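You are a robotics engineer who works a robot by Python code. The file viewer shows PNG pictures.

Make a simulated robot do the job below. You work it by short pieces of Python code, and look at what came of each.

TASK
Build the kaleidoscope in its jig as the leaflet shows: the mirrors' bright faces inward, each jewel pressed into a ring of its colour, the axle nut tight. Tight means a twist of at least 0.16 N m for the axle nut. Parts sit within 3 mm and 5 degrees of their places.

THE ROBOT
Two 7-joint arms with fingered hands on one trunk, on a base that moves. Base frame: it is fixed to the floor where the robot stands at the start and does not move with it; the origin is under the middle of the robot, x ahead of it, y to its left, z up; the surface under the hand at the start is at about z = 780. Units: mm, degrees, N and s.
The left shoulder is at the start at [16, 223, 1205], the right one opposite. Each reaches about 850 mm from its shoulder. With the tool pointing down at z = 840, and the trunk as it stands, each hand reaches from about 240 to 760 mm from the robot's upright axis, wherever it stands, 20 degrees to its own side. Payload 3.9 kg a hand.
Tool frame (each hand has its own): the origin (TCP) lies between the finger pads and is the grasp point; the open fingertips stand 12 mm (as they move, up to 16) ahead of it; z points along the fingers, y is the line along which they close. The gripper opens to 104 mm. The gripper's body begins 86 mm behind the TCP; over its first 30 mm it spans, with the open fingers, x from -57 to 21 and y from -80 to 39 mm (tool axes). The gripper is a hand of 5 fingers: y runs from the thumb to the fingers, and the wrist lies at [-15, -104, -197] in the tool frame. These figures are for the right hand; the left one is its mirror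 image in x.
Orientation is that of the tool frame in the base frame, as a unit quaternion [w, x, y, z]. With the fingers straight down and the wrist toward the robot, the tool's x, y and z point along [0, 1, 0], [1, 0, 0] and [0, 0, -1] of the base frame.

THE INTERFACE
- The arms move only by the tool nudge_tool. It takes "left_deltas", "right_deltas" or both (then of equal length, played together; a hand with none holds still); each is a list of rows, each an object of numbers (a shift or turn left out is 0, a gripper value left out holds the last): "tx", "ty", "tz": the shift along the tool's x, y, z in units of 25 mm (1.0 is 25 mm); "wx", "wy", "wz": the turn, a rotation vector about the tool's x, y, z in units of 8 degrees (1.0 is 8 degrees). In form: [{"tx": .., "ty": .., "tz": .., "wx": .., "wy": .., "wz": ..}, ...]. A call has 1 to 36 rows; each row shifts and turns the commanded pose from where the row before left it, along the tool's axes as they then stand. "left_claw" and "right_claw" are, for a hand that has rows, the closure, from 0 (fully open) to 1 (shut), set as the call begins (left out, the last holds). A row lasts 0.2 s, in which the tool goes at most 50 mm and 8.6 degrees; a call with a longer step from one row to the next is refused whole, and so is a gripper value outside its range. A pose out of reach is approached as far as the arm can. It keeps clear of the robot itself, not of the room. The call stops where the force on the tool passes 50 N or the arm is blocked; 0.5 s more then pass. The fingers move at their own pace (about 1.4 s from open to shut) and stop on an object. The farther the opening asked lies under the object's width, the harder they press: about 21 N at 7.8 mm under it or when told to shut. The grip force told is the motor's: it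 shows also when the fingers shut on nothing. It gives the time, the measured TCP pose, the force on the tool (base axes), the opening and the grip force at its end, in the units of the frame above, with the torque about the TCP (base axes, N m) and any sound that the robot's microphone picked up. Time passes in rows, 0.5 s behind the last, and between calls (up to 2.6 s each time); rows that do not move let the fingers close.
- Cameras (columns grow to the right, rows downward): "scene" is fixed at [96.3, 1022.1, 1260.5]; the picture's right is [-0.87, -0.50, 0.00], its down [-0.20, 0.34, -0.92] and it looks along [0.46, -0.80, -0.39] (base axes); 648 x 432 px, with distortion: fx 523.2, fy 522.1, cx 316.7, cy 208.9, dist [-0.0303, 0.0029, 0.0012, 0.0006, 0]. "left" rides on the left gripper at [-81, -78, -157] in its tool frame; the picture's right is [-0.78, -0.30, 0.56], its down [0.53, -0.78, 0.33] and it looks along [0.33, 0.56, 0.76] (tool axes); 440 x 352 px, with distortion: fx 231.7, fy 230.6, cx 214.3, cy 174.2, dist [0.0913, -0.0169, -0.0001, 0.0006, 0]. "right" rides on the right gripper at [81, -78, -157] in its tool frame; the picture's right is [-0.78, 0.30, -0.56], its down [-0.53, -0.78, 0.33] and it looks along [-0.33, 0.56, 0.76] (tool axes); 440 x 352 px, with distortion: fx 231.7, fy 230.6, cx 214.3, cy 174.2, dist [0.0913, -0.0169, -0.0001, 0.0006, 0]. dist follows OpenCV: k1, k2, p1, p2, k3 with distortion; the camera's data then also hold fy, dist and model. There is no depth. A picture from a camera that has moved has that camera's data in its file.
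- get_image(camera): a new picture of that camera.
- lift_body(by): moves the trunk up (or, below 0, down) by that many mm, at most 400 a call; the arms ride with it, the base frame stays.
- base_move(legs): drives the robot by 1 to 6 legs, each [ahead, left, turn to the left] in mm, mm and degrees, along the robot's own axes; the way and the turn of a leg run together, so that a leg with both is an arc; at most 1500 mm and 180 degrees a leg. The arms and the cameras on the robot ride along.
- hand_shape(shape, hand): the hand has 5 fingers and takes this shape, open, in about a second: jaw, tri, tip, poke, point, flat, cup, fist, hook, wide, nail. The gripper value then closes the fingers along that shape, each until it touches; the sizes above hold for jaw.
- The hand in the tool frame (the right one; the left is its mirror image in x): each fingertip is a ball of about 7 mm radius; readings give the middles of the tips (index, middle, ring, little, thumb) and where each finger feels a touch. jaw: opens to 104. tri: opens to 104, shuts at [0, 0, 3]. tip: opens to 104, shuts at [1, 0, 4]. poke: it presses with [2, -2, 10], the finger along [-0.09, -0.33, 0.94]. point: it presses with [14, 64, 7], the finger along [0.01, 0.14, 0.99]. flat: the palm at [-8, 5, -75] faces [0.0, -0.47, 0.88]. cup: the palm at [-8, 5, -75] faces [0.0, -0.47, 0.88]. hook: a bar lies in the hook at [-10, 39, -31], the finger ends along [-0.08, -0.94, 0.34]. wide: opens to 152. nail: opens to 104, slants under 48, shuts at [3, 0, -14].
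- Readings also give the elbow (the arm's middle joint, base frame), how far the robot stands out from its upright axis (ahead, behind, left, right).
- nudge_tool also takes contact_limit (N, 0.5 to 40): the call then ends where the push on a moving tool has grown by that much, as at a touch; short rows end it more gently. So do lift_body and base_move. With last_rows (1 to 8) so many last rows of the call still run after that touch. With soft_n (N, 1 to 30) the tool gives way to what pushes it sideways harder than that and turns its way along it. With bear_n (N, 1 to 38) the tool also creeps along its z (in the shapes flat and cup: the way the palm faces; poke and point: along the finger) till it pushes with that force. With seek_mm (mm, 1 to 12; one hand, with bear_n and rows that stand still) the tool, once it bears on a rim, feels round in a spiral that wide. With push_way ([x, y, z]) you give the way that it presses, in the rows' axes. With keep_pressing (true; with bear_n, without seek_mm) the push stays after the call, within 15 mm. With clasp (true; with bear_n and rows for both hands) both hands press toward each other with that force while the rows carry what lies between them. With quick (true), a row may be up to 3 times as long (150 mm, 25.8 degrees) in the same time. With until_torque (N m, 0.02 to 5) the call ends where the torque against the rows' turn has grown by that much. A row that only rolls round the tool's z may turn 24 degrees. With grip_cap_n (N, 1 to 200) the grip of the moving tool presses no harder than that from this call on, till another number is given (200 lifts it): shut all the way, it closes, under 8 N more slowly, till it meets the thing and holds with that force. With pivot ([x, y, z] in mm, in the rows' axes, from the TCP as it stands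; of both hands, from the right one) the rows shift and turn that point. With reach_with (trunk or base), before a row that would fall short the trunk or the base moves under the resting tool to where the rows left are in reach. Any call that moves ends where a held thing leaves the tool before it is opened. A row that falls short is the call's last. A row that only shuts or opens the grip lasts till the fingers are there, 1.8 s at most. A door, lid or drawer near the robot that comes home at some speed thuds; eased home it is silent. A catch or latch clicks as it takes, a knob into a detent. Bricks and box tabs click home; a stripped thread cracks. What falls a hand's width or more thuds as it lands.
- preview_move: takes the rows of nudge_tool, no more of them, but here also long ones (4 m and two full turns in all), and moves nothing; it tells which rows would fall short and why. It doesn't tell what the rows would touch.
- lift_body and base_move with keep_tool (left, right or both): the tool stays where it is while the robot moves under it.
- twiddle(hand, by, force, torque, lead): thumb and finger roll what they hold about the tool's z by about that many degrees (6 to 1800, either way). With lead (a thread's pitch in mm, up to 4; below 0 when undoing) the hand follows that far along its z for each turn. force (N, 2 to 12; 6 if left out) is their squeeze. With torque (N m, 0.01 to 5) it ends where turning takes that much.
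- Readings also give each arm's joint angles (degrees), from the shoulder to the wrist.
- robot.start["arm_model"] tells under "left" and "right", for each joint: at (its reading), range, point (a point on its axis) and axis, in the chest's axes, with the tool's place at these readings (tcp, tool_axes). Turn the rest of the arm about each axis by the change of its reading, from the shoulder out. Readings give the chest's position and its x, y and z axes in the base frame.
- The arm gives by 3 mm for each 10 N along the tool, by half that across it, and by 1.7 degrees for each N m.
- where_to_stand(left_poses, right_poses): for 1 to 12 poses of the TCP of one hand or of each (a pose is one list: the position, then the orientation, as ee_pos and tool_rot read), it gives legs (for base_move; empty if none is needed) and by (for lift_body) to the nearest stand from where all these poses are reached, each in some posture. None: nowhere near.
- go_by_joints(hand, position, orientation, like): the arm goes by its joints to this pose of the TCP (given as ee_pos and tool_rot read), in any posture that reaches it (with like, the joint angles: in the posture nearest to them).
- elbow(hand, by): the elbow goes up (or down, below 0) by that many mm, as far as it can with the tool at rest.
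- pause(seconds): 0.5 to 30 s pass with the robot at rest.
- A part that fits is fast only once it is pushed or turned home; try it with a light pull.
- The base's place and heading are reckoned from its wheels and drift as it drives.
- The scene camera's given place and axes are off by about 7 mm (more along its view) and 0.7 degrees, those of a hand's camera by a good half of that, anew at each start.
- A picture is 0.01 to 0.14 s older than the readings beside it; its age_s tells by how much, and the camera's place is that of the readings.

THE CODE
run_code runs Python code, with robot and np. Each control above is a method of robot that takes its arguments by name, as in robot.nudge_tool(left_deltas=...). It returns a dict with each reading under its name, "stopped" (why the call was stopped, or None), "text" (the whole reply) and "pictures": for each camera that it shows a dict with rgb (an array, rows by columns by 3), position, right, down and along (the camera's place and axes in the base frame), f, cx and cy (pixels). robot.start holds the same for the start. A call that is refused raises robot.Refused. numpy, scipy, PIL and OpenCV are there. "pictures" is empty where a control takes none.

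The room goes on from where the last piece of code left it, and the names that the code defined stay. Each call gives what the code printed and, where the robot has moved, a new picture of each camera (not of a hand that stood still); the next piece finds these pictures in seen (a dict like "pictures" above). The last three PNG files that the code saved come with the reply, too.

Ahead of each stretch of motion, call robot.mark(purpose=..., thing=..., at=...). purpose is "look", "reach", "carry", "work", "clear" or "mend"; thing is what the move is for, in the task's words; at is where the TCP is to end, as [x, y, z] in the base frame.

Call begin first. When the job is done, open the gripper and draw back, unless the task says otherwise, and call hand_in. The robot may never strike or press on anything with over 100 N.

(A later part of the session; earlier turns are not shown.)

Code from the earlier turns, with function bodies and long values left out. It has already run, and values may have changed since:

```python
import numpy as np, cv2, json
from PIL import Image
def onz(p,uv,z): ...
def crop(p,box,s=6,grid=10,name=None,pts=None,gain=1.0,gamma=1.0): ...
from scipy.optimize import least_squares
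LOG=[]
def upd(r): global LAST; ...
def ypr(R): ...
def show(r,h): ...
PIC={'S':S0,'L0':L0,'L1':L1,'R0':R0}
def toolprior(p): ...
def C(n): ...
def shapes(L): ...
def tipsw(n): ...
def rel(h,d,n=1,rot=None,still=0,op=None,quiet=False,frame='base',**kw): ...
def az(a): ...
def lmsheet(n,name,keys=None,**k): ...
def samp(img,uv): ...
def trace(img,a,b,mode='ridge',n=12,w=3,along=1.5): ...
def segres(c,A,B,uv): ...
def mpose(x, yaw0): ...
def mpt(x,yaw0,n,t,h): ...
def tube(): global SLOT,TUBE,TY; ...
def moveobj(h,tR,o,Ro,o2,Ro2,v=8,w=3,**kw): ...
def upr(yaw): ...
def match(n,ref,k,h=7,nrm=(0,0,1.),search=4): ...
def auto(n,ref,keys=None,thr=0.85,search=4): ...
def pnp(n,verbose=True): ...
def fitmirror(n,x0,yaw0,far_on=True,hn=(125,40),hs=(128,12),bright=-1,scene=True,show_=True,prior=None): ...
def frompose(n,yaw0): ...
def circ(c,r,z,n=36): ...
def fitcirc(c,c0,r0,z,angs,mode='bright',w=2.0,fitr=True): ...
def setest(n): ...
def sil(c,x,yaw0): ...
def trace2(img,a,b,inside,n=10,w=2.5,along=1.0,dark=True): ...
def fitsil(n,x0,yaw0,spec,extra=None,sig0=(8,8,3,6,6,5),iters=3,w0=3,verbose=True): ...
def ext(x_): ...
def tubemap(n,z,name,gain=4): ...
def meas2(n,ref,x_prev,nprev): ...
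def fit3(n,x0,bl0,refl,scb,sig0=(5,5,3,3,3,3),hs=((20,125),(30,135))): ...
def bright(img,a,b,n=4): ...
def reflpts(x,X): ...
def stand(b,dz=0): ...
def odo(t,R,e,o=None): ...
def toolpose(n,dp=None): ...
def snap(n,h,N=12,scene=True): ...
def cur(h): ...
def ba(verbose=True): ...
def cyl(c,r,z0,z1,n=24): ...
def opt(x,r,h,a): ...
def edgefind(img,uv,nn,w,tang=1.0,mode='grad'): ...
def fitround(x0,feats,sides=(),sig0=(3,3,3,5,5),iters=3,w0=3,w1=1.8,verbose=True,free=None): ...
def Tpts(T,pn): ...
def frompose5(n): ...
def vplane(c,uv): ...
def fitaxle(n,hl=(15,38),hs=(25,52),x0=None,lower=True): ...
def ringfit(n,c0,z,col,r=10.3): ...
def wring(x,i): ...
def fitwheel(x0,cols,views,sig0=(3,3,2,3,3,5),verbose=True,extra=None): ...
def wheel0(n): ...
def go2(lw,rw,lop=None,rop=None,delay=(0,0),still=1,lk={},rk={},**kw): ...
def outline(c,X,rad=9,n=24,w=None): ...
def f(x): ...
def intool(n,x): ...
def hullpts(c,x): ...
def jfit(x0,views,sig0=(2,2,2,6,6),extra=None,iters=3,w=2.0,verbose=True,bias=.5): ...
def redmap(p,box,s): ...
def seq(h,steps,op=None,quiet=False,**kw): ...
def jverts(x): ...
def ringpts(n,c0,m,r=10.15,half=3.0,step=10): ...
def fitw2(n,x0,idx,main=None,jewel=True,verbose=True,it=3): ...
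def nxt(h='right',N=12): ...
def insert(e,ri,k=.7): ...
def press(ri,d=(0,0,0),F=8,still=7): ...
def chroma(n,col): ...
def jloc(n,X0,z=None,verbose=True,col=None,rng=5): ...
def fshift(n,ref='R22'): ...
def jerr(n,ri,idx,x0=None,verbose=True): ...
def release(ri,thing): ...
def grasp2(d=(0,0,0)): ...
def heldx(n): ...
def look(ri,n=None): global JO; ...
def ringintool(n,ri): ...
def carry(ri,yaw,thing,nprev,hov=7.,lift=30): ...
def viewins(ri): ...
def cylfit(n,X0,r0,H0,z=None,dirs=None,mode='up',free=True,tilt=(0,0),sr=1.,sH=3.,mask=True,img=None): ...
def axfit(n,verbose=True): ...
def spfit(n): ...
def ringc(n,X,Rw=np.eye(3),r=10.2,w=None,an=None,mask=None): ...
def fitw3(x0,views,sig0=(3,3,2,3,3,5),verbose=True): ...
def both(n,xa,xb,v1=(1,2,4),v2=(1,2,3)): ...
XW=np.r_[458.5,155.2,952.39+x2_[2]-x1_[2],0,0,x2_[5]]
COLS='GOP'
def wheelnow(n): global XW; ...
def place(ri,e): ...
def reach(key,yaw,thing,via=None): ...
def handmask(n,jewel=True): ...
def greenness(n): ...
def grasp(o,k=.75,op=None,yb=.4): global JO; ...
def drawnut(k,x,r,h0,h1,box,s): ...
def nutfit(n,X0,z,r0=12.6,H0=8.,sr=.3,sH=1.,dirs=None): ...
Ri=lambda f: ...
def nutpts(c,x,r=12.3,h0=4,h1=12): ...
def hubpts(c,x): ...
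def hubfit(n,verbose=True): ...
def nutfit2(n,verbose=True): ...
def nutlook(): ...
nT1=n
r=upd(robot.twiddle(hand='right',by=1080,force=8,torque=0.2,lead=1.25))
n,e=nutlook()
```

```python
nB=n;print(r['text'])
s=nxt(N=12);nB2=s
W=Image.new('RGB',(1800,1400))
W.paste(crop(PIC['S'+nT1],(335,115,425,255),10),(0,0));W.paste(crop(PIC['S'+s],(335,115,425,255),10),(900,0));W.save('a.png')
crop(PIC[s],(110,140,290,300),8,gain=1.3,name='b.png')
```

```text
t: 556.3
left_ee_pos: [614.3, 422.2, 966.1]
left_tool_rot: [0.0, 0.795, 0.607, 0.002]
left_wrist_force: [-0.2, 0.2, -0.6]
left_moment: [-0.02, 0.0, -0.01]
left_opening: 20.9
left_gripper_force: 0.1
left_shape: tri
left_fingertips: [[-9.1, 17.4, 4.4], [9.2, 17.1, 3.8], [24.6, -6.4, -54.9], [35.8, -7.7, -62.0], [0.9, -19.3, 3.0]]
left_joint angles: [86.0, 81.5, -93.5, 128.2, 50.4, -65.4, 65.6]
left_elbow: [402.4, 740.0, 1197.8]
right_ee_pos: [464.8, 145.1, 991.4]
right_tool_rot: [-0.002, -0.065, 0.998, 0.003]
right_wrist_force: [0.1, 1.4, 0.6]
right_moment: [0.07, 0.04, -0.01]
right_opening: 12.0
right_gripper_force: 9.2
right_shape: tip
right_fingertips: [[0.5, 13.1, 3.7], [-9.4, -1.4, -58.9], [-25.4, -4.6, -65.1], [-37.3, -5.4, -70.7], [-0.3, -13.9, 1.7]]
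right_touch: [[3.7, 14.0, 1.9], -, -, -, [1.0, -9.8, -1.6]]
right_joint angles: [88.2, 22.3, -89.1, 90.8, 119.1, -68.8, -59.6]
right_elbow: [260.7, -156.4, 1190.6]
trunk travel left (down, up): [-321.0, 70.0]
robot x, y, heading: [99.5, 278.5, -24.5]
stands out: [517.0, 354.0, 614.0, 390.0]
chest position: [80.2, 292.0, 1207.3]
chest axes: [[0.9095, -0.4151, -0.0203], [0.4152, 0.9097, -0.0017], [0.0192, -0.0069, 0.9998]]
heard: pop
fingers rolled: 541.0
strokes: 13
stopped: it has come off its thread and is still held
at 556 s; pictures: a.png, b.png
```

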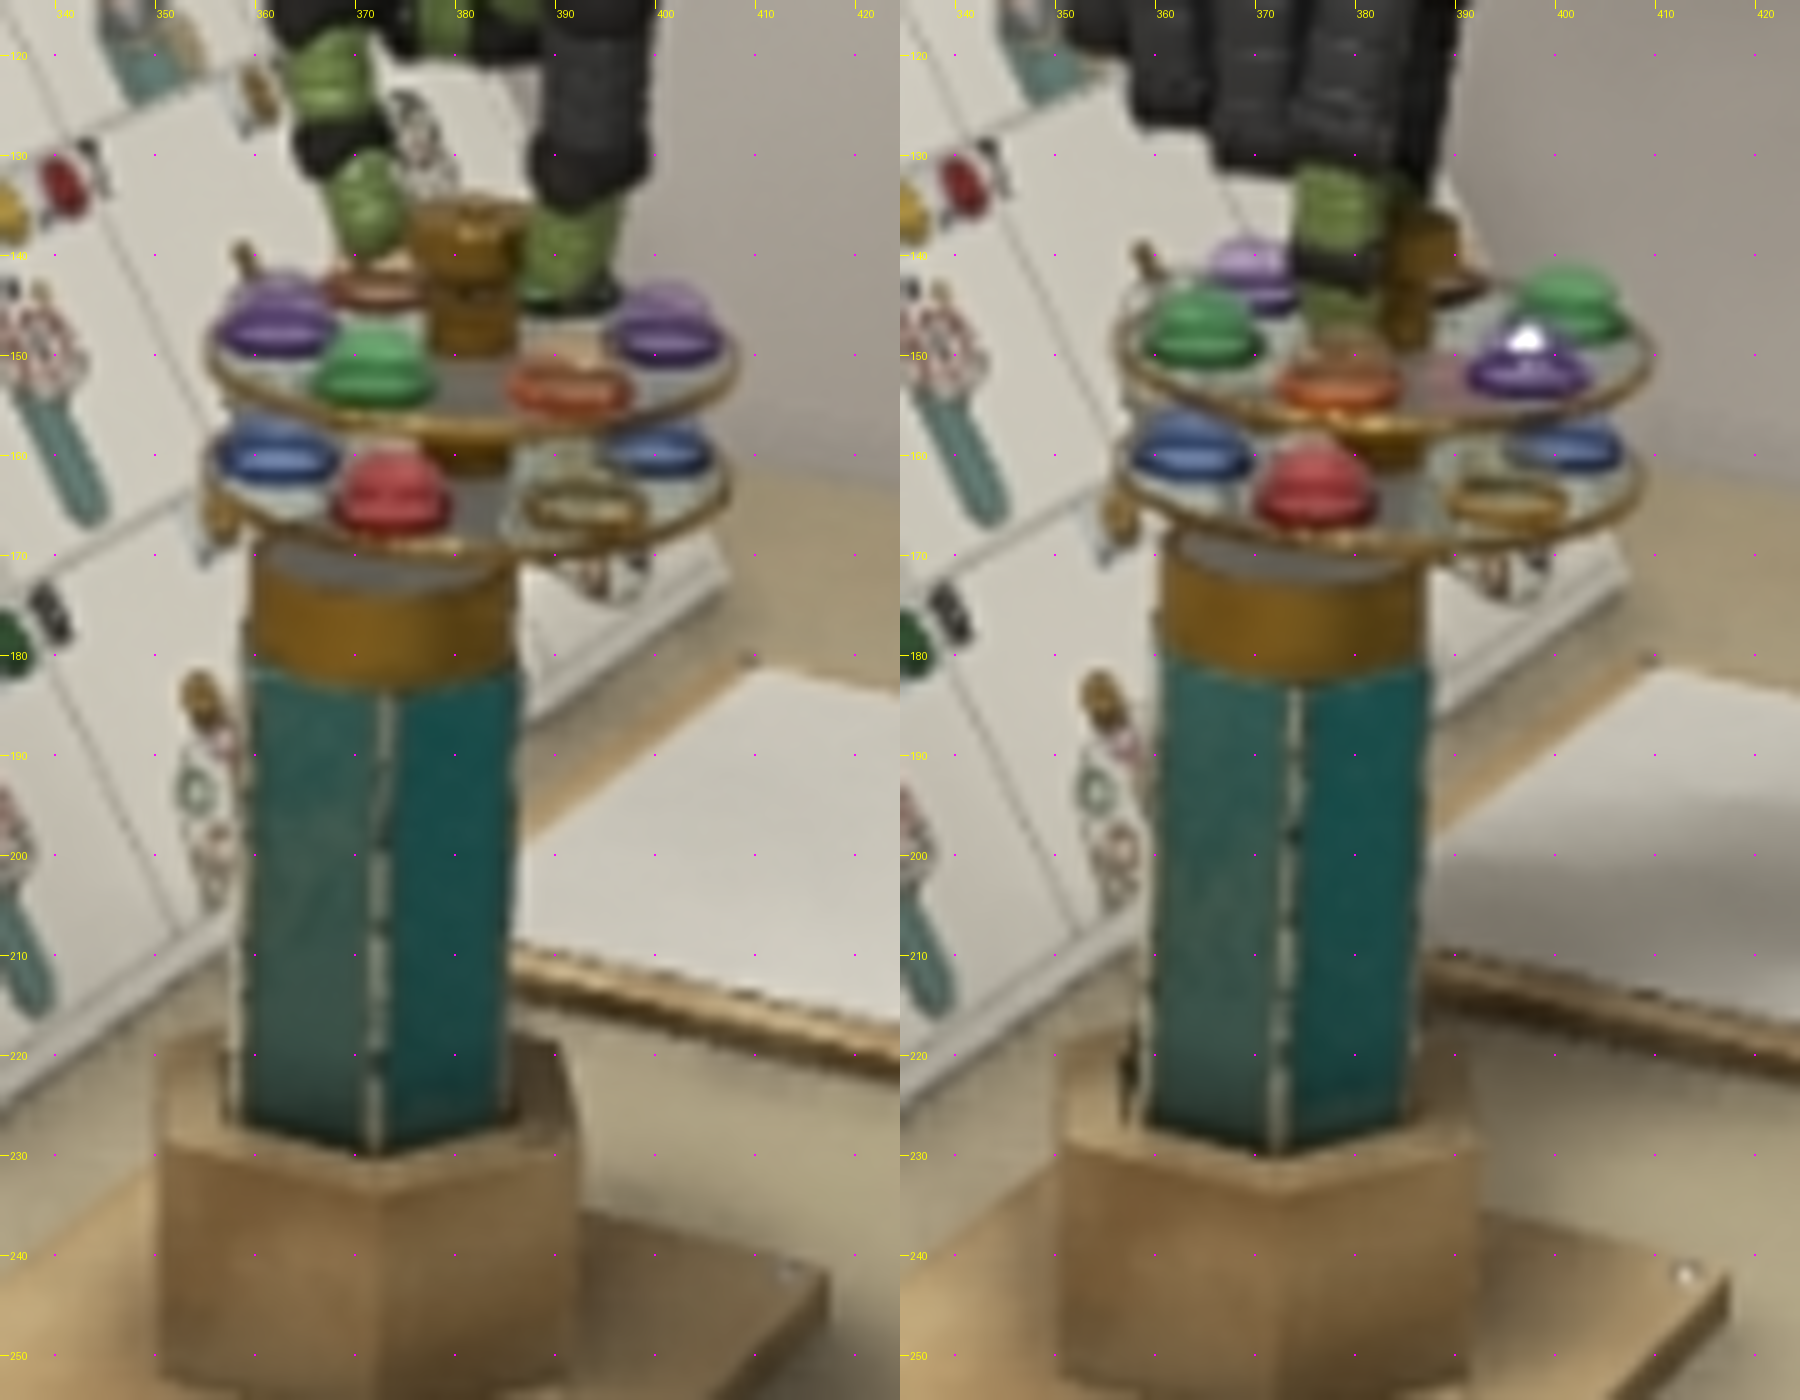

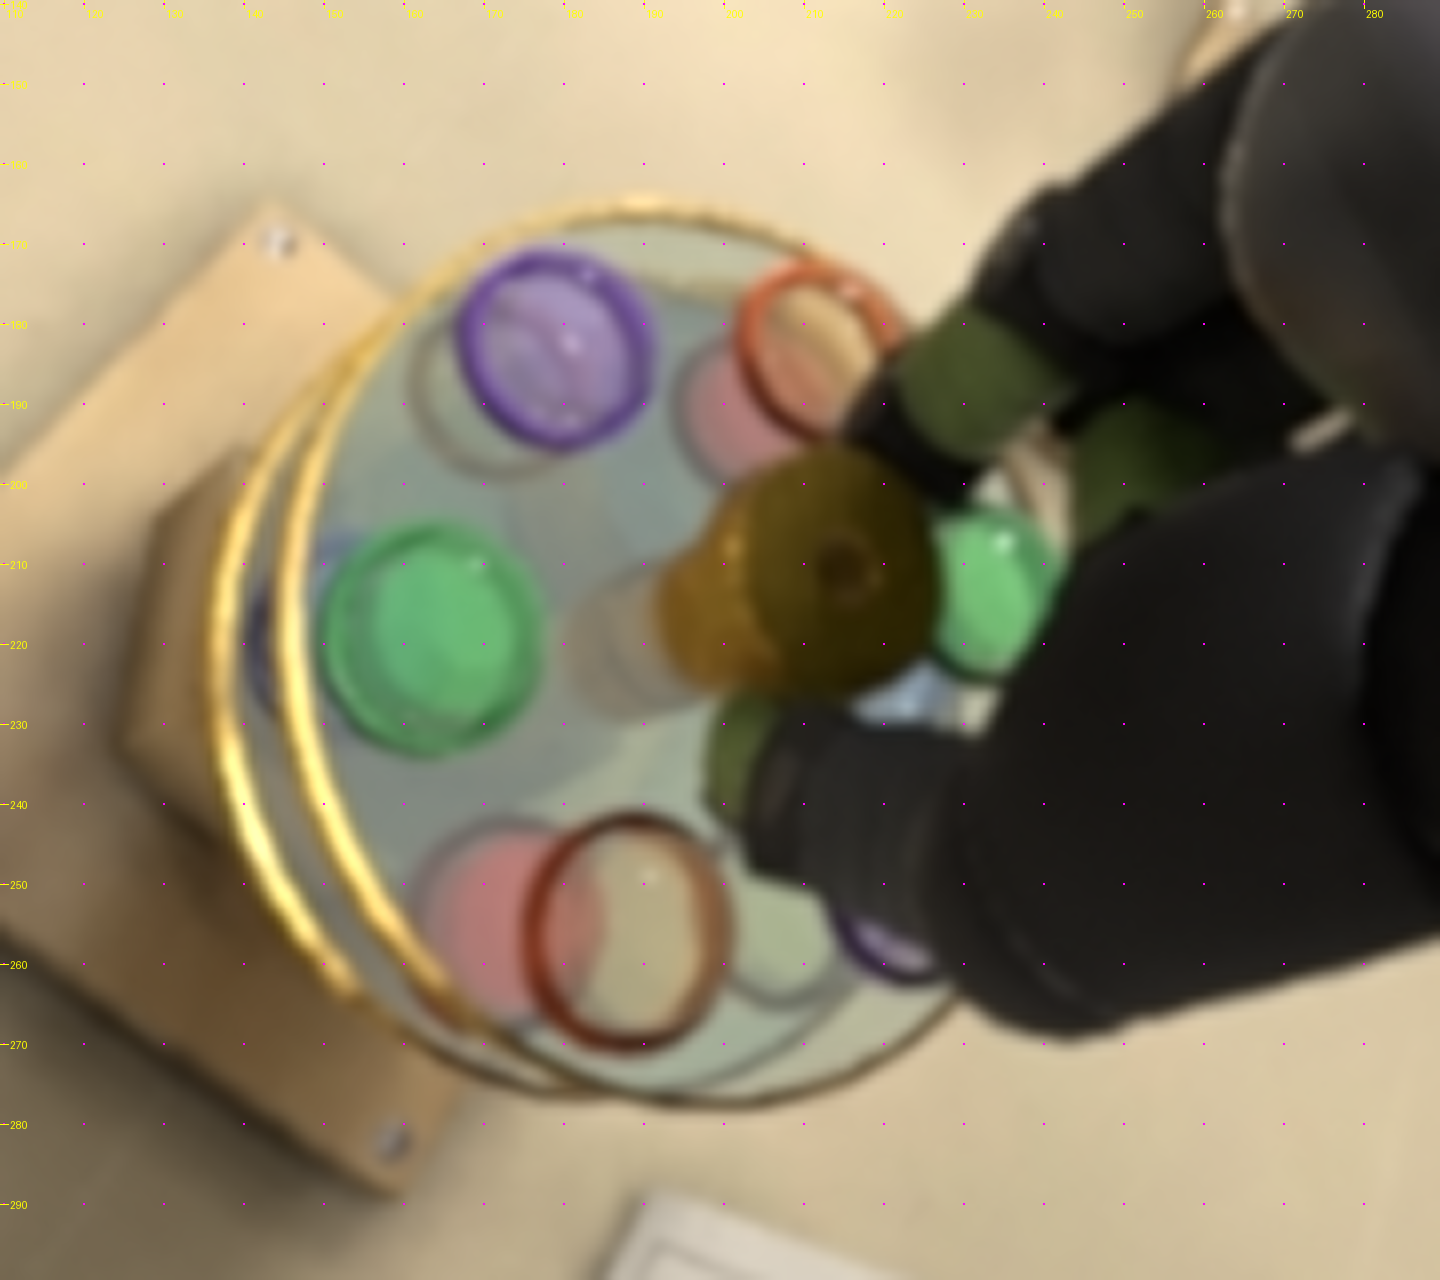

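```python
last=None
for k in PIC:
    rd=PIC[k].get('rd') if isinstance(PIC[k],dict) else None
    if rd and k[0]!='S':
        h=rd.get('heard')
        if h!=last or rd.get('t',0)<60: print(k,rd.get('t'),h,rd.get('left_ee_pos'),rd.get('right_ee_pos'))
        last=h
A=PIC['S'+nT1]['f32'];B=PIC['S'+nB2]['f32']
def shift(A,B,box,rng=3):
    U=np.stack(np.meshgrid(np.arange(box[0],box[2],.5),np.arange(box[1],box[3],.5)),-1).reshape(-1,2);a=samp(A,U);a=a-a.mean(0)
    def f(s):
        b=samp(B,U+s[:2]);b=b-b.mean(0);return (b*s[2]-a).ravel()
    best=min(([dx,dy,1.] for dx in np.arange(-rng,rng+.1,.5) for dy in np.arange(-rng,rng+.1,.5)),key=lambda s:(f(np.array(s))**2).sum())
    return np.round(least_squares(f,best,diff_step=None,x_scale=1,jac='3-point',method='trf',max_nfev=30,loss='soft_l1',f_scale=8).x,2)
def shift2(A,B,box,rng=3):
    U=np.stack(np.meshgrid(np.arange(box[0],box[2],.5),np.arange(box[1],box[3],.5)),-1).reshape(-1,2);a=samp(A,U);a=a-a.mean(0);a/=np.linalg.norm(a)
    def sc(s):
        b=samp(B,U+np.array(s));b=b-b.mean(0);return (a*b).sum()/np.linalg.norm(b)
    s=max(((dx,dy) for dx in np.arange(-rng,rng+.1,.25) for dy in np.arange(-rng,rng+.1,.25)),key=sc)
    s=max(((s[0]+dx,s[1]+dy) for dx in np.arange(-.25,.26,.05) for dy in np.arange(-.25,.26,.05)),key=sc);return np.round(s,2),round(float(sc(s)),3)
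for name,box in dict(red=(366,158,381,169),blueL=(357,157,368,164),yellow=(386,162,400,169),cap_low=(362,178,384,187),cap_top=(361,169,384,176),tube_mid=(356,195,388,205),tube_low=(357,214,386,222),jig=(348,226,395,240),leaf=(336,126,348,140)).items(): print(name,shift2(A,B,box))
```

```text
L2 6.3 None [609.0, 515.2, 932.4] [544.4, -258.5, 1116.1]
L3 7.7 None [609.8, 516.3, 932.8] [544.1, -258.6, 1117.0]
L5 13.9 None [470.5, 194.2, 1084.7] [544.9, -260.8, 1116.6]
L6 16.0 None [469.0, 196.2, 1063.7] [545.2, -261.0, 1116.5]
L7 20.9 None [469.3, 197.0, 950.9] [545.2, -261.1, 1116.6]
L8 22.7 None [468.8, 196.3, 949.1] [545.2, -261.0, 1116.6]
L9 26.0 None [607.5, 454.0, 933.8] [544.7, -258.6, 1117.5]
L10 32.1 None [468.9, 183.2, 1090.0] [544.9, -260.5, 1116.2]
L11 33.1 None [449.0, 193.0, 1088.0] [544.7, -260.1, 1116.3]
L13 36.0 None [452.4, 193.9, 1076.7] [544.9, -260.3, 1116.3]
L14 38.0 None [449.9, 194.1, 1064.4] [544.9, -260.3, 1116.2]
L15 42.8 None [450.0, 193.9, 954.4] [544.9, -260.4, 1116.3]
L16 44.2 None [449.8, 193.8, 954.5] [544.8, -260.3, 1116.2]
L17 47.9 None [607.0, 410.8, 962.9] [545.4, -260.3, 1117.1]
L18 49.5 None [609.0, 404.6, 932.6] [545.4, -260.2, 1117.0]
L20 56.8 None [469.4, 175.6, 1095.4] [543.6, -260.6, 1117.0]
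L21 57.7 None [469.1, 177.6, 1083.7] [543.7, -260.5, 1116.8]
L22 59.6 None [468.1, 175.4, 1074.6] [543.7, -260.6, 1116.8]
L34 104.5 snap [458.6, 181.7, 942.7] [486.5, -184.2, 1118.5]
R159 556.3 pop [614.3, 422.2, 966.1] [464.8, 145.1, 991.4]
red (array([ 2.15, -0.45]), 0.9)
blueL (array([ 1.4 , -0.25]), 0.92)
yellow (array([ 2.  , -0.55]), 0.829)
cap_low (array([ 0.9, -0.9]), 0.985)
cap_top (array([ 1.6 , -0.75]), 0.933)
tube_mid (array([ 0.95, -0.1 ]), 0.946)
tube_low (array([ 0.8, -1.2]), 0.912)
jig (array([-0. , -0.1]), 0.918)
leaf (array([-0., -0.]), 1.0)
at 556 s; pictures: none, as the robot has not moved
```

```python
for l in LOG:
    if l.get('heard'): print(l.get('t'),l['heard'],l.get('left_ee_pos'),l.get('left_wrist_force'),l.get('right_ee_pos'),l.get('right_wrist_force'))
print([(l.get('t'),l.get('left_ee_pos'),l.get('left_wrist_force'),l.get('right_ee_pos')) for l in LOG[:8]])
ks=[k for k in PIC if k[0]=='S'];print(ks[:30],len(ks))
for k in ks[::6]:
    try: print(k,shift2(A,PIC[k]['f32'],(356,195,388,205),rng=2),shift2(A,PIC[k]['f32'],(357,214,386,222),rng=2))
    except Exception as ex: print(k,ex)
```

```text
104.5 snap [458.6, 181.7, 942.7] [0.2, 1.0, 19.2] [486.5, -184.2, 1118.5] [-0.7, 0.0, 0.0]
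204.7 snap [623.6, 416.3, 962.6] [0.8, 0.1, -0.5] [459.8, 185.3, 975.5] [1.5, 1.9, 8.6]
223.6 snap [624.4, 416.5, 962.6] [0.6, -0.4, -0.2] [462.2, 112.9, 973.9] [-0.6, -2.2, 8.8]
242.0 snap [622.2, 415.8, 963.3] [-0.1, 0.1, 0.3] [429.1, 166.4, 976.0] [-2.0, -0.4, 8.2]
260.9 snap [624.4, 415.2, 962.6] [-0.2, -0.8, -0.8] [493.2, 134.6, 975.2] [1.6, -0.1, 7.2]
279.6 snap [622.9, 415.8, 962.6] [-0.2, -0.7, -0.1] [430.1, 127.3, 975.8] [-1.0, 0.3, 7.0]
300.4 snap [623.6, 416.1, 962.9] [-0.3, -0.9, 0.6] [489.8, 165.7, 974.7] [-0.1, 0.3, 8.7]
360.8 snap [613.4, 421.9, 965.8] [0.7, -0.7, -0.4] [431.0, 169.8, 999.2] [-1.1, 0.4, 8.3]
378.5 snap [615.3, 420.8, 965.5] [0.1, 0.0, 0.4] [490.9, 131.5, 998.3] [1.2, -0.1, 7.2]
396.2 snap [614.0, 422.7, 965.0] [-0.8, -0.4, -0.5] [461.7, 113.6, 997.7] [0.2, -0.6, 9.4]
415.0 snap [614.2, 420.9, 964.8] [-0.3, 0.7, 0.2] [461.7, 185.1, 998.1] [-0.1, 0.5, 8.4]
434.6 snap [614.9, 421.8, 966.0] [0.0, 0.4, 0.5] [428.1, 132.3, 997.8] [-1.1, 0.3, 7.6]
452.9 snap [614.9, 421.8, 966.0] [-1.3, 0.1, 1.1] [490.9, 161.2, 997.3] [0.5, 0.0, 8.0]
556.3 pop [614.3, 422.2, 966.1] [-0.2, 0.2, -0.6] [464.8, 145.1, 991.4] [0.1, 1.4, 0.6]
[(0.9, [578.2, 179.0, 1152.2], [0.3, -1.0, 0.8], [545.7, -260.8, 1117.3]), (3.5, [536.8, 266.0, 992.6], [0.3, 0.2, -0.1], [544.5, -259.0, 1116.0]), (6.3, [609.0, 515.2, 932.4], [-0.5, -0.9, -0.3], [544.4, -258.5, 1116.1]), (7.7, [609.8, 516.3, 932.8], [0.1, 0.1, 0.3], [544.1, -258.6, 1117.0]), (9.2, [610.1, 516.1, 974.5], [-0.4, 0.0, -0.1], [544.0, -258.6, 1117.1]), (12.9, [470.6, 194.2, 1097.3], [-0.2, -0.3, -0.9], [544.9, -260.6, 1116.4]), (13.9, [470.5, 194.2, 1084.7], [-0.6, 0.4, -0.6], [544.9, -260.8, 1116.6]), (16.0, [469.0, 196.2, 1063.7], [-0.4, 0.4, 0.2], [545.2, -261.0, 1116.5])]
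['S', 'SL2', 'SL3', 'SL4', 'SL5', 'SL6', 'SL7', 'SL8', 'SL9', 'SL10', 'SL11', 'SL12', 'SL13', 'SL14', 'SL15', 'SL16', 'SL17', 'SL18', 'SL19', 'SL20', 'SL21', 'SL22', 'SL23', 'SL24', 'SL25', 'Sx', 'SL26', 'SL27', 'SL28', 'SL29'] 204
S (array([ 0.2, -0.1]), 0.909) (array([-0.05, -0.25]), 0.91)
SL7 (array([-0.  ,  0.05]), 0.965) (array([-0.1, -0.2]), 0.945)
SL13 (array([0.15, 0.1 ]), 0.918) (array([-0. , -0.3]), 0.91)
SL19 (array([ 0.1, -0. ]), 0.931) (array([-0.  ,  0.05]), 0.887)
SL25 (array([ 0.25, -0.  ]), 0.911) (array([-0.05, -1.  ]), 0.863)
SL30 (array([ 0.4, -0. ]), 0.958) (array([ 0.4 , -0.15]), 0.766)
SL36 (array([0.2 , 0.05]), 0.959) (array([0.2 , 0.45]), 0.784)
SL42 (array([0.1, 0.1]), 0.934) (array([ 0.05, -0.45]), 0.918)
SR5 (array([-0.  ,  0.05]), 0.99) (array([-0.05, -0.05]), 0.975)
SR11 (array([0.25, 0.05]), 0.944) (array([-0.05, -0.05]), 0.975)
SR17 (array([-0.  ,  0.05]), 0.991) (array([-0.05, -0.05]), 0.976)
SR23 (array([-0.  ,  0.05]), 0.993) (array([-0.  , -0.15]), 0.985)
SR29 (array([-0.  ,  0.05]), 0.99) (array([-0.05, -0.  ]), 0.973)
SR35 (array([0.2 , 0.05]), 0.973) (array([ 0.25, -0.05]), 0.945)
SR41 (array([0.2 , 0.05]), 0.972) (array([ 0.35, -0.05]), 0.954)
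SR47 (array([ 0.25, -0.  ]), 0.965) (array([ 0.3 , -0.15]), 0.943)
SR53 (array([ 0.3, -0. ]), 0.968) (array([ 0.4 , -0.05]), 0.947)
SR59 (array([ 0.3 , -0.05]), 0.972) (array([ 0.4 , -0.15]), 0.944)
SR65 (array([ 0.3, -0. ]), 0.97) (array([ 0.5 , -0.05]), 0.949)
SR71 (array([ 0.3 , -0.05]), 0.967) (array([ 0.65, -0.35]), 0.941)
SR77 (array([ 0.25, -0.05]), 0.972) (array([ 0.4 , -0.05]), 0.936)
SLL83 (array([ 0.2, -0. ]), 0.965) (array([-0.1 , -2.25]), 0.818)
SLL89 (array([0.25, 0.05]), 0.961) (array([ 0.25, -0.55]), 0.909)
SR95 (array([0.25, 0.05]), 0.96) (array([ 0.4, -0.3]), 0.961)
SR101 (array([ 0.2 , -0.05]), 0.966) (array([ 0.4, -0.3]), 0.965)
SR107 (array([ 0.25, -0.  ]), 0.969) (array([ 0.45, -0.4 ]), 0.955)
SR113 (array([ 0.25, -0.  ]), 0.971) (array([ 0.45, -0.15]), 0.956)
SR119 (array([ 0.25, -0.  ]), 0.973) (array([ 0.45, -0.15]), 0.956)
SR125 (array([0.25, 0.05]), 0.971) (array([ 0.45, -0.4 ]), 0.945)
SR131 (array([0.25, 0.05]), 0.972) (array([ 0.35, -0.2 ]), 0.964)
SR137 (array([ 0.4 , -0.05]), 0.973) (array([ 0.6 , -0.15]), 0.962)
SR143 (array([ 0.4 , -0.05]), 0.973) (array([ 0.7 , -0.35]), 0.952)
SR149 (array([ 0.4 , -0.05]), 0.974) (array([ 0.55, -0.2 ]), 0.963)
SR155 (array([ 0.25, -0.  ]), 0.971) (array([ 0.45, -0.15]), 0.964)
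at 556 s; pictures: none, as the robot has not moved
```

```python
n=nB2;t,R=toolpose(n);print(np.round(t,1),np.round(ypr(R),1))
c=C(n)
for nm,uv in dict(P=(179,183.3),O=(211.5,183.5),G=(163,219.5),O2=(188,256),G2=(232,214)).items():
    X=onz(c,uv,981);print(nm,np.round(X,1))
print('hole',np.round(onz(c,(215.3,210.7),1002),1))
for k in ('SR110','SR120','SR129','SR138','SR146','SR156','SR157','SR158'):
    print(k,shift2(A,PIC[k]['f32'],(366,160,381,169),rng=2),shift2(A,PIC[k]['f32'],(362,178,384,187),rng=2))
```

```text
[463.4 150.7 991.9] [97.9 -0.4  0.3]
P [424.3 162.6 981. ]
O [450.5 185.1 981. ]
G [430.2 128.  981. ]
O2 [463.2 116.5 981. ]
G2 [483.8 173.1 981. ]
hole [ 457.7  151.4 1002. ]
SR110 (array([ 0.65, -0.2 ]), 0.952) (array([ 0.85, -0.3 ]), 0.986)
SR120 (array([ 0.7, -0.3]), 0.945) (array([ 0.75, -0.25]), 0.985)
SR129 (array([0.25, 0.1 ]), 0.91) (array([0.35, 0.05]), 0.992)
SR138 (array([ 0.3, -0.1]), 0.962) (array([ 0.65, -0.  ]), 0.99)
SR146 (array([ 0.35, -0.05]), 0.966) (array([ 0.65, -0.  ]), 0.984)
SR156 (array([ 0.25, -0.  ]), 0.972) (array([ 0.45, -0.  ]), 0.991)
SR157 (array([ 0.1 , -0.05]), 0.98) (array([-0.1, -0. ]), 0.994)
SR158 (array([-0., -0.]), 1.0) (array([-0., -0.]), 1.0)
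at 556 s; pictures: none, as the robot has not moved
```

```python
robot.mark(purpose='mend',thing='axle nut',at=[458.7,154.8,1002.5])
r=seq('right',[([.6,3.2,1.2],2),([-1.6,.6,4.3],2),([-3.7,.2,5.2],2),([0,0,0],1)],op=25.5,contact_limit=5)
n=nxt(N=12);nB3=n;print(PIC[n]['rd']['right_fingertips'],r.get('heard'))
W=Image.new('RGB',(1800,1400))
W.paste(crop(PIC['S'+nT1],(335,115,425,255),10),(0,0));W.paste(crop(PIC['S'+n],(335,115,425,255),10),(900,0));W.save('a.png')
crop(PIC[n],(110,140,290,300),8,gain=1.3,name='b.png')
B=PIC['S'+n]['f32']
for name,box in dict(red=(366,160,381,169),cap_low=(362,178,384,187),tube_mid=(356,195,388,205),tube_low=(357,214,386,222)).items(): print(name,shift2(A,B,box))
```

```text
t 558.2 stop None | right p [ 458.41  154.78 1002.7 ] ypr [97.8 -0.4  0.3] F [-0.1, 0.0, 1.0] M [0.02, 0.0, 0.03] open 22.7 gf 0.0
    right joints allow a turn about the tool's z of: [200.0, -130.0]
[[0.2, 20.2, 4.2], [-7.8, -3.1, -47.7], [-25.2, -6.6, -56.0], [-37.5, -8.5, -62.6], [0.0, -20.1, 2.9]] None
red (array([1.  , 0.15]), 0.935)
cap_low (array([ 0.1, -0. ]), 0.982)
tube_mid (array([0.25, 0.2 ]), 0.934)
tube_low (array([ 0.25, -0.2 ]), 0.931)
at 558 s; pictures: scene, right, a.png, b.png
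```

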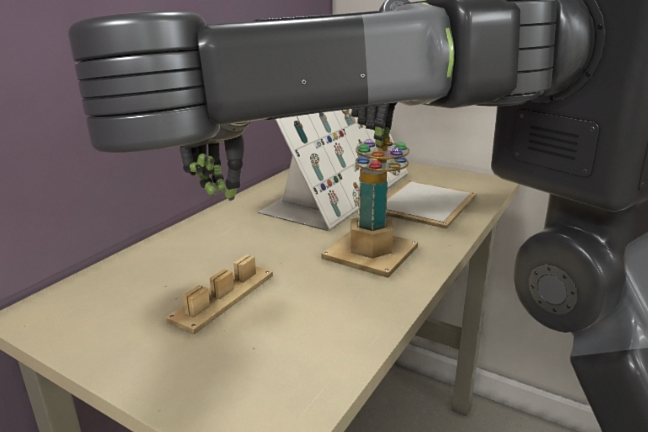

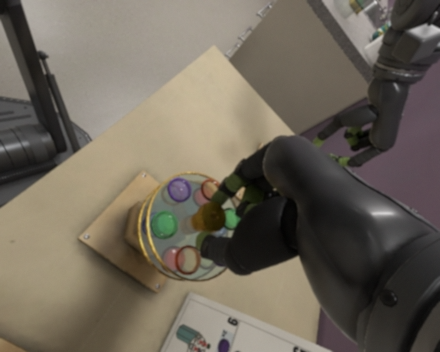

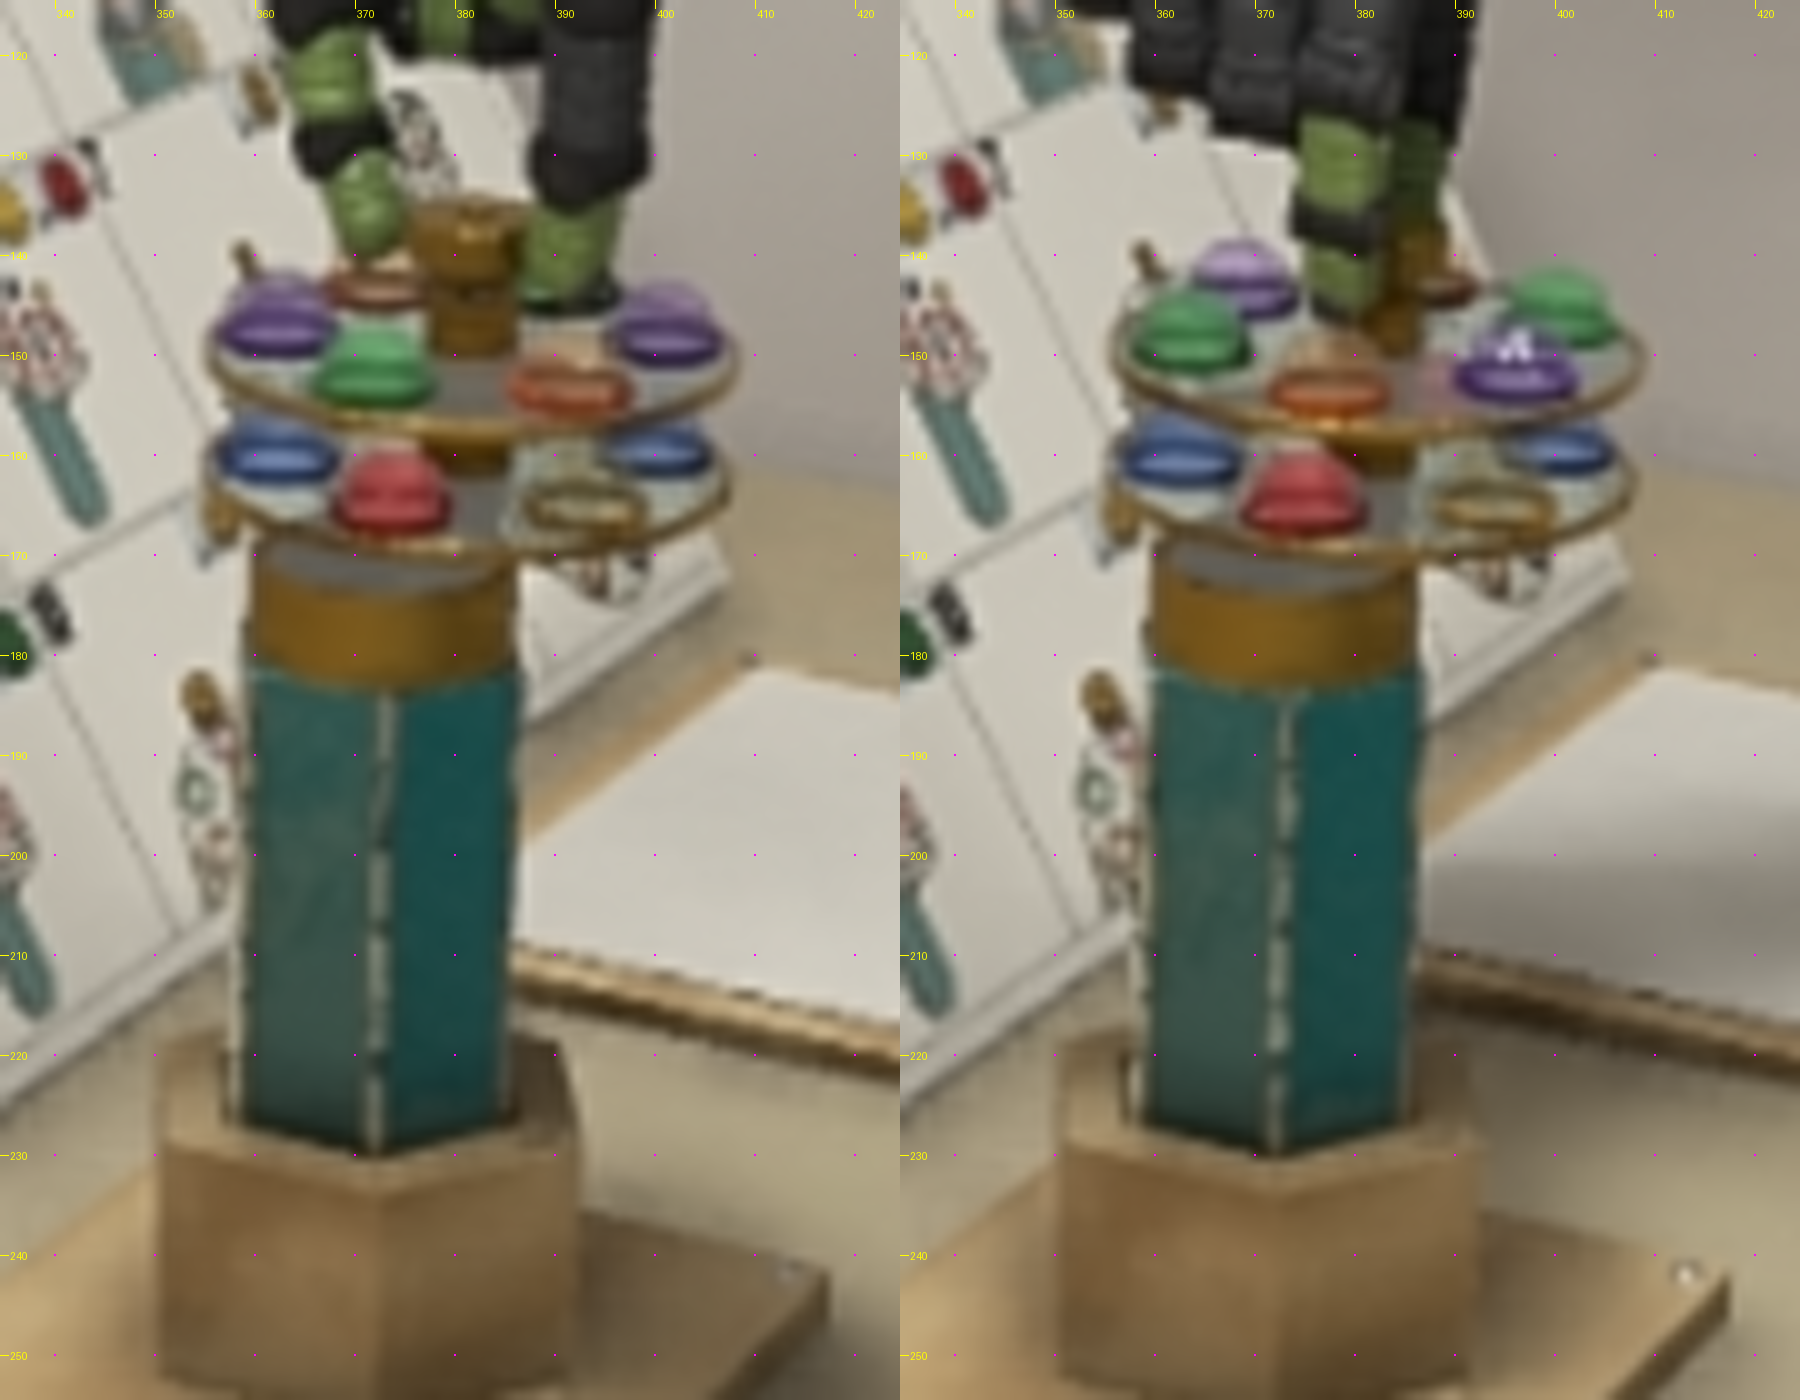

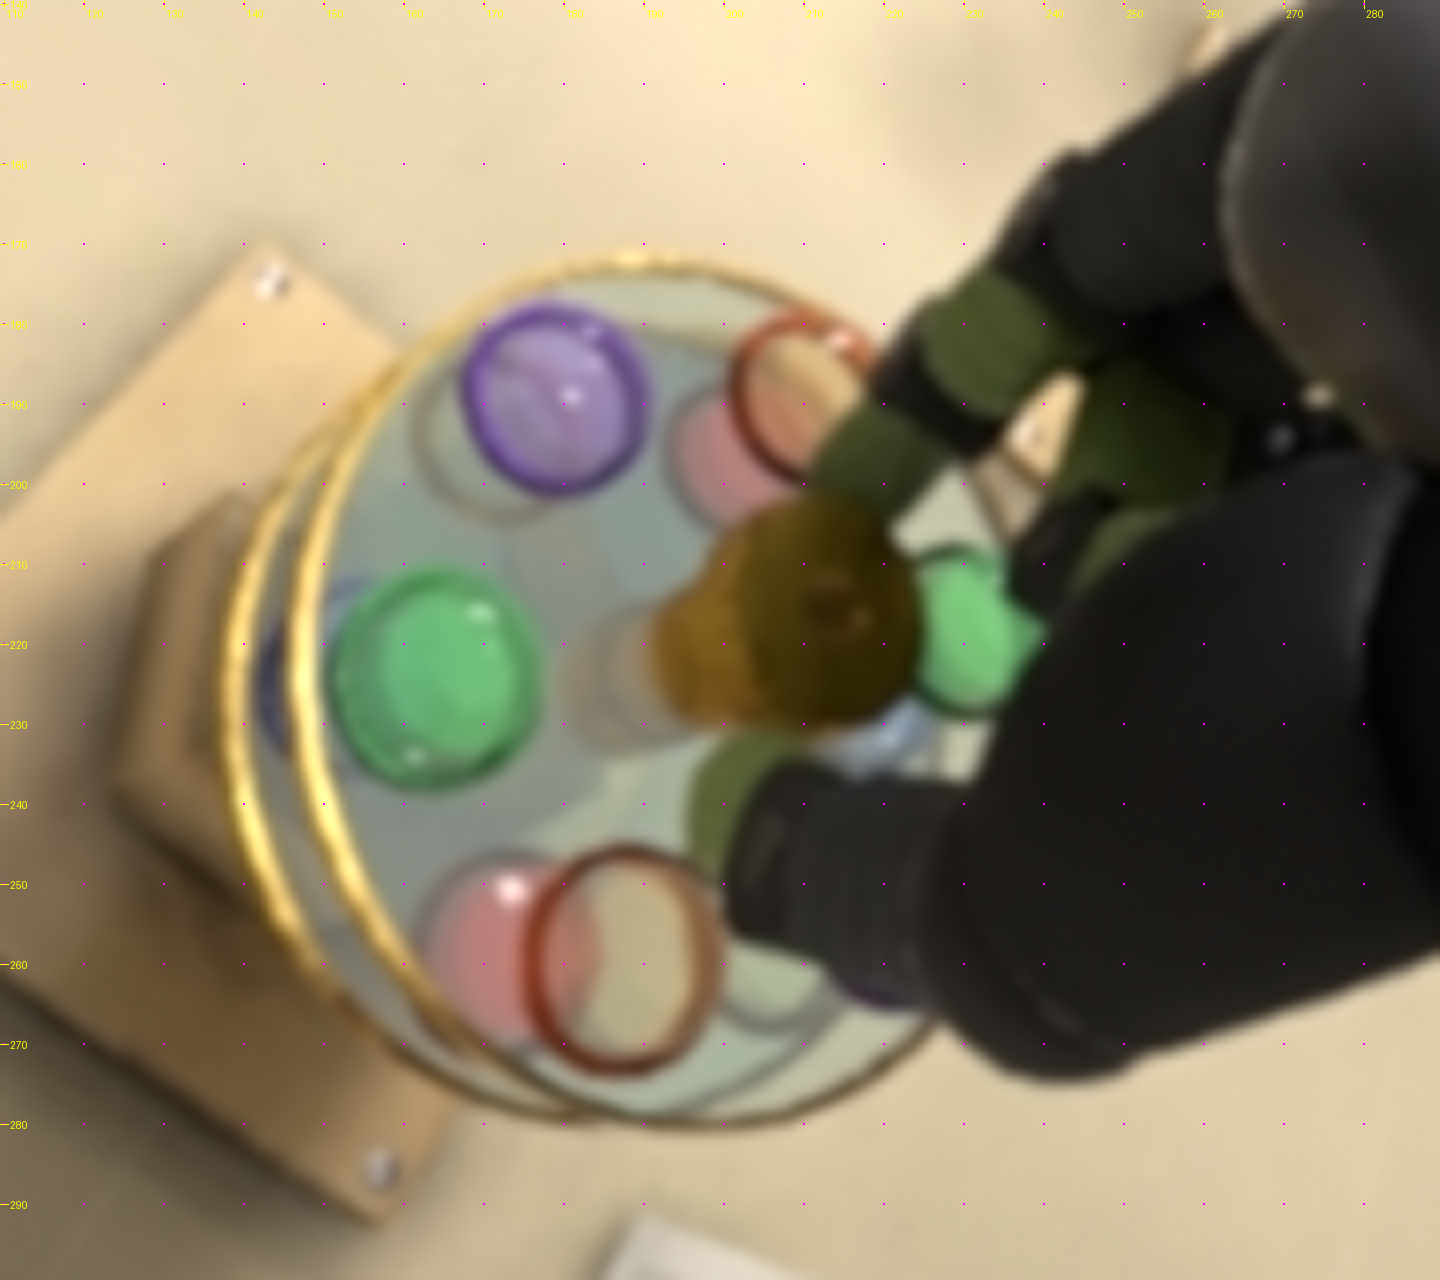

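```python
n=nB3;t,R=toolpose(n);c=C(n)
x,P,m=fitw2(n,np.r_[458.,155.5,975.56,0,0,42.],[0,1,2,3,4],jewel=False)
print('tcp',np.round(t,1),'axis in tool',np.round(R.T@(np.r_[x[:2],990]-t),2))
xs,ob=fitwheel(np.r_[XW[:5],42.],COLS,{'S'+n:[0,1,2,3,5]},sig0=(1,1,.5,2,2,5))
W=Image.new('RGB',(1800,1500))
xx=np.r_[x[:2],990,0,0]
W.paste(crop(PIC[n],(175,195,231,243),16,gain=1.8,pts=np.r_[nutpts(c,xx),hubpts(c,x[:5])]),(0,0));W.paste(crop(PIC[n],(175,195,231,243),16,gain=1.8),(900,0))
x1,P,m=fitw2(nT1,np.r_[XW[:5],84],[0,1,2,3,5],jewel=False);xx1=np.r_[x1[:2],991.7,0,0]
W.paste(crop(PIC[nT1],(175,197,231,242),16,gain=1.5,pts=np.r_[nutpts(C(nT1),xx1),hubpts(C(nT1),x1[:5])]),(0,775))
W.paste(crop(PIC['S'+n],(366,128,398,154),27,gain=1.4,pts=nutpts(C('S'+n),np.r_[458.3,155.2,990,0,0])),(900,775))
W.save('a.png')
```

```text
wheel [457.68 156.06 975.56   0.     0.    40.05] {0: (12, 10.24, 0.14), 1: (22, 10.26, 0.35), 2: (35, 10.36, 0.15), 3: (25, 10.22, 0.42), 4: (30, 10.32, 0.24)}
tcp [ 458.5  154.8 1002.8] axis in tool [ 0.6   1.26 12.82]
wheel [457.99 154.67 976.03  -1.92  -0.43  40.42] sd [0.47 1.01 0.36 0.51 0.41 0.47] 
 res [ 0.2  0.1 -0.  -0.1 -0.   0.1 -0.2  0.   0.   0. ]
wheel [458.07 154.48 975.56   0.     0.    83.7 ] {0: (22, 10.27, 0.31), 1: (33, 10.29, 0.18), 2: (10, 10.43, 0.23), 3: (13, 10.32, 0.18), 5: (35, 10.27, 0.19)}
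at 558 s; pictures: a.png
```

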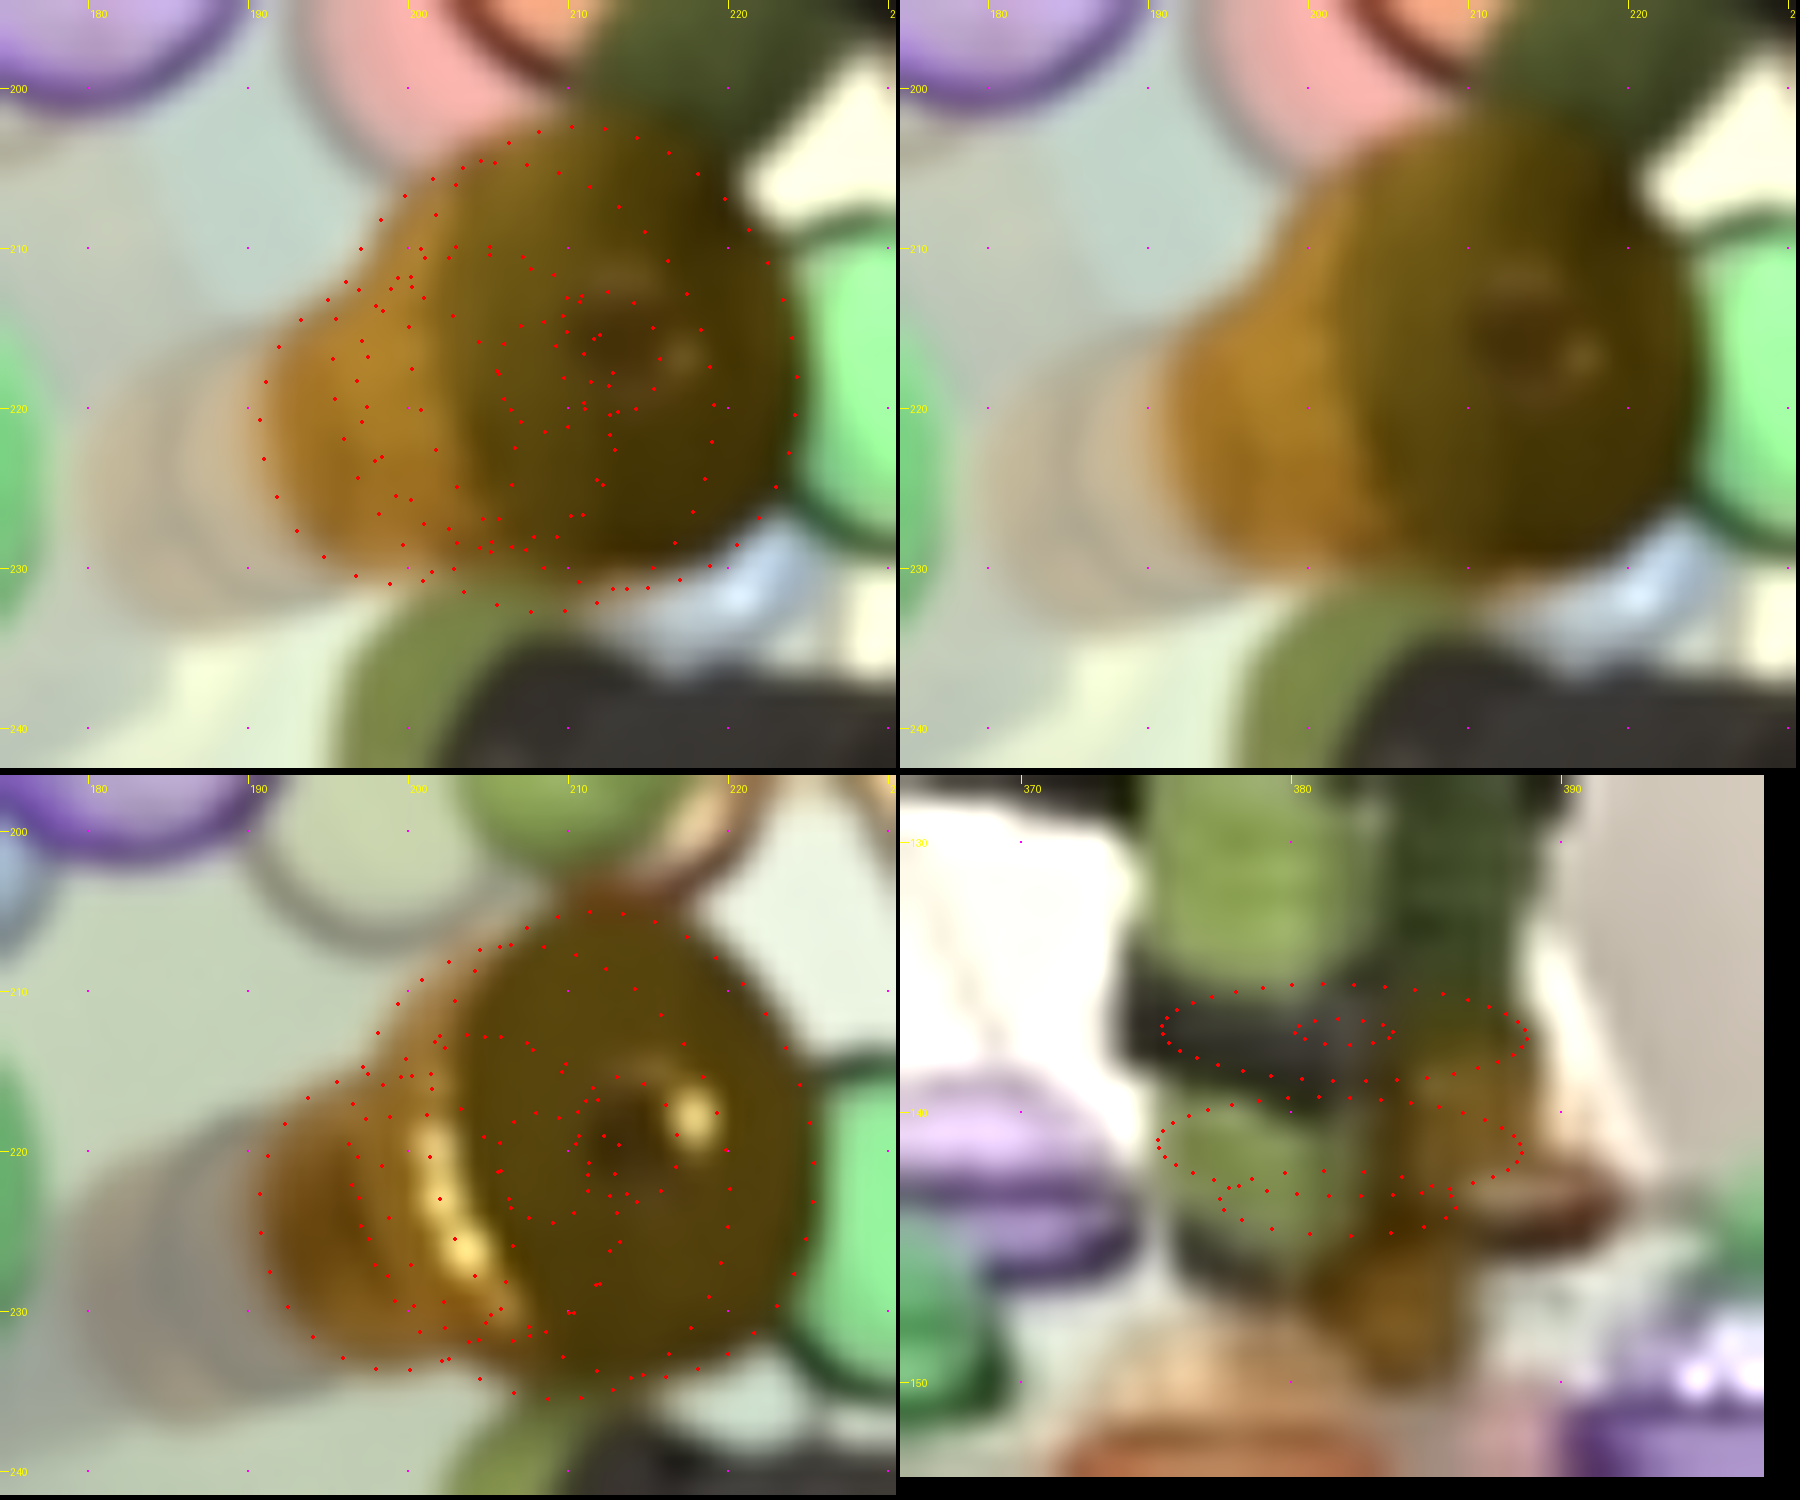

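```python
p,R=cur('right')
robot.mark(purpose='work',thing='axle nut',at=[457.9,155.7,1002.])
r=seq('right',[(R@np.array([.6,1.1,.8]),1),([0,0,0],3)],op=0,grip_cap_n=20);print(r.get('right_mean force'),r['right_fingertips'])
def nutlook2():
    global XW
    n=nxt(N=8);t,R=toolpose(n);cs=C('S'+n)
    W=Image.new('RGB',(1800,900));W.paste(crop(PIC[n],(150,175,250,270),9,gain=1.4),(0,0));W.paste(crop(cs,(352,122,412,182),15,gain=1.2),(900,0));W.save('a.png')
    print('tube',shift2(A,cs['f32'],(362,178,384,187))[0],'tcp',np.round(t,1));return n
n=nutlook2()
```

```text
t 560.3 stop None | right p [ 458.6   155.68 1002.2 ] ypr [97.8 -0.4  0.3] F [1.7, -0.3, 0.1] M [-0.04, -0.01, -0.05] open 15.0 gf 19.4
    right_touch: [[1.8, 12.0, 5.7], -, -, -, [1.4, -13.1, 3.1]]
    right joints allow a turn about the tool's z of: [200.0, -130.0]
[1.13, -0.48, 0.4] [[3.0, 14.8, 3.8], [-8.2, -2.3, -58.4], [-24.7, -4.6, -65.5], [-36.5, -5.9, -69.8], [0.6, -16.5, 2.4]]
tube [ 0.85 -0.1 ] tcp [ 458.1  155.2 1002.4]
at 560 s; pictures: scene, right, a.png
```

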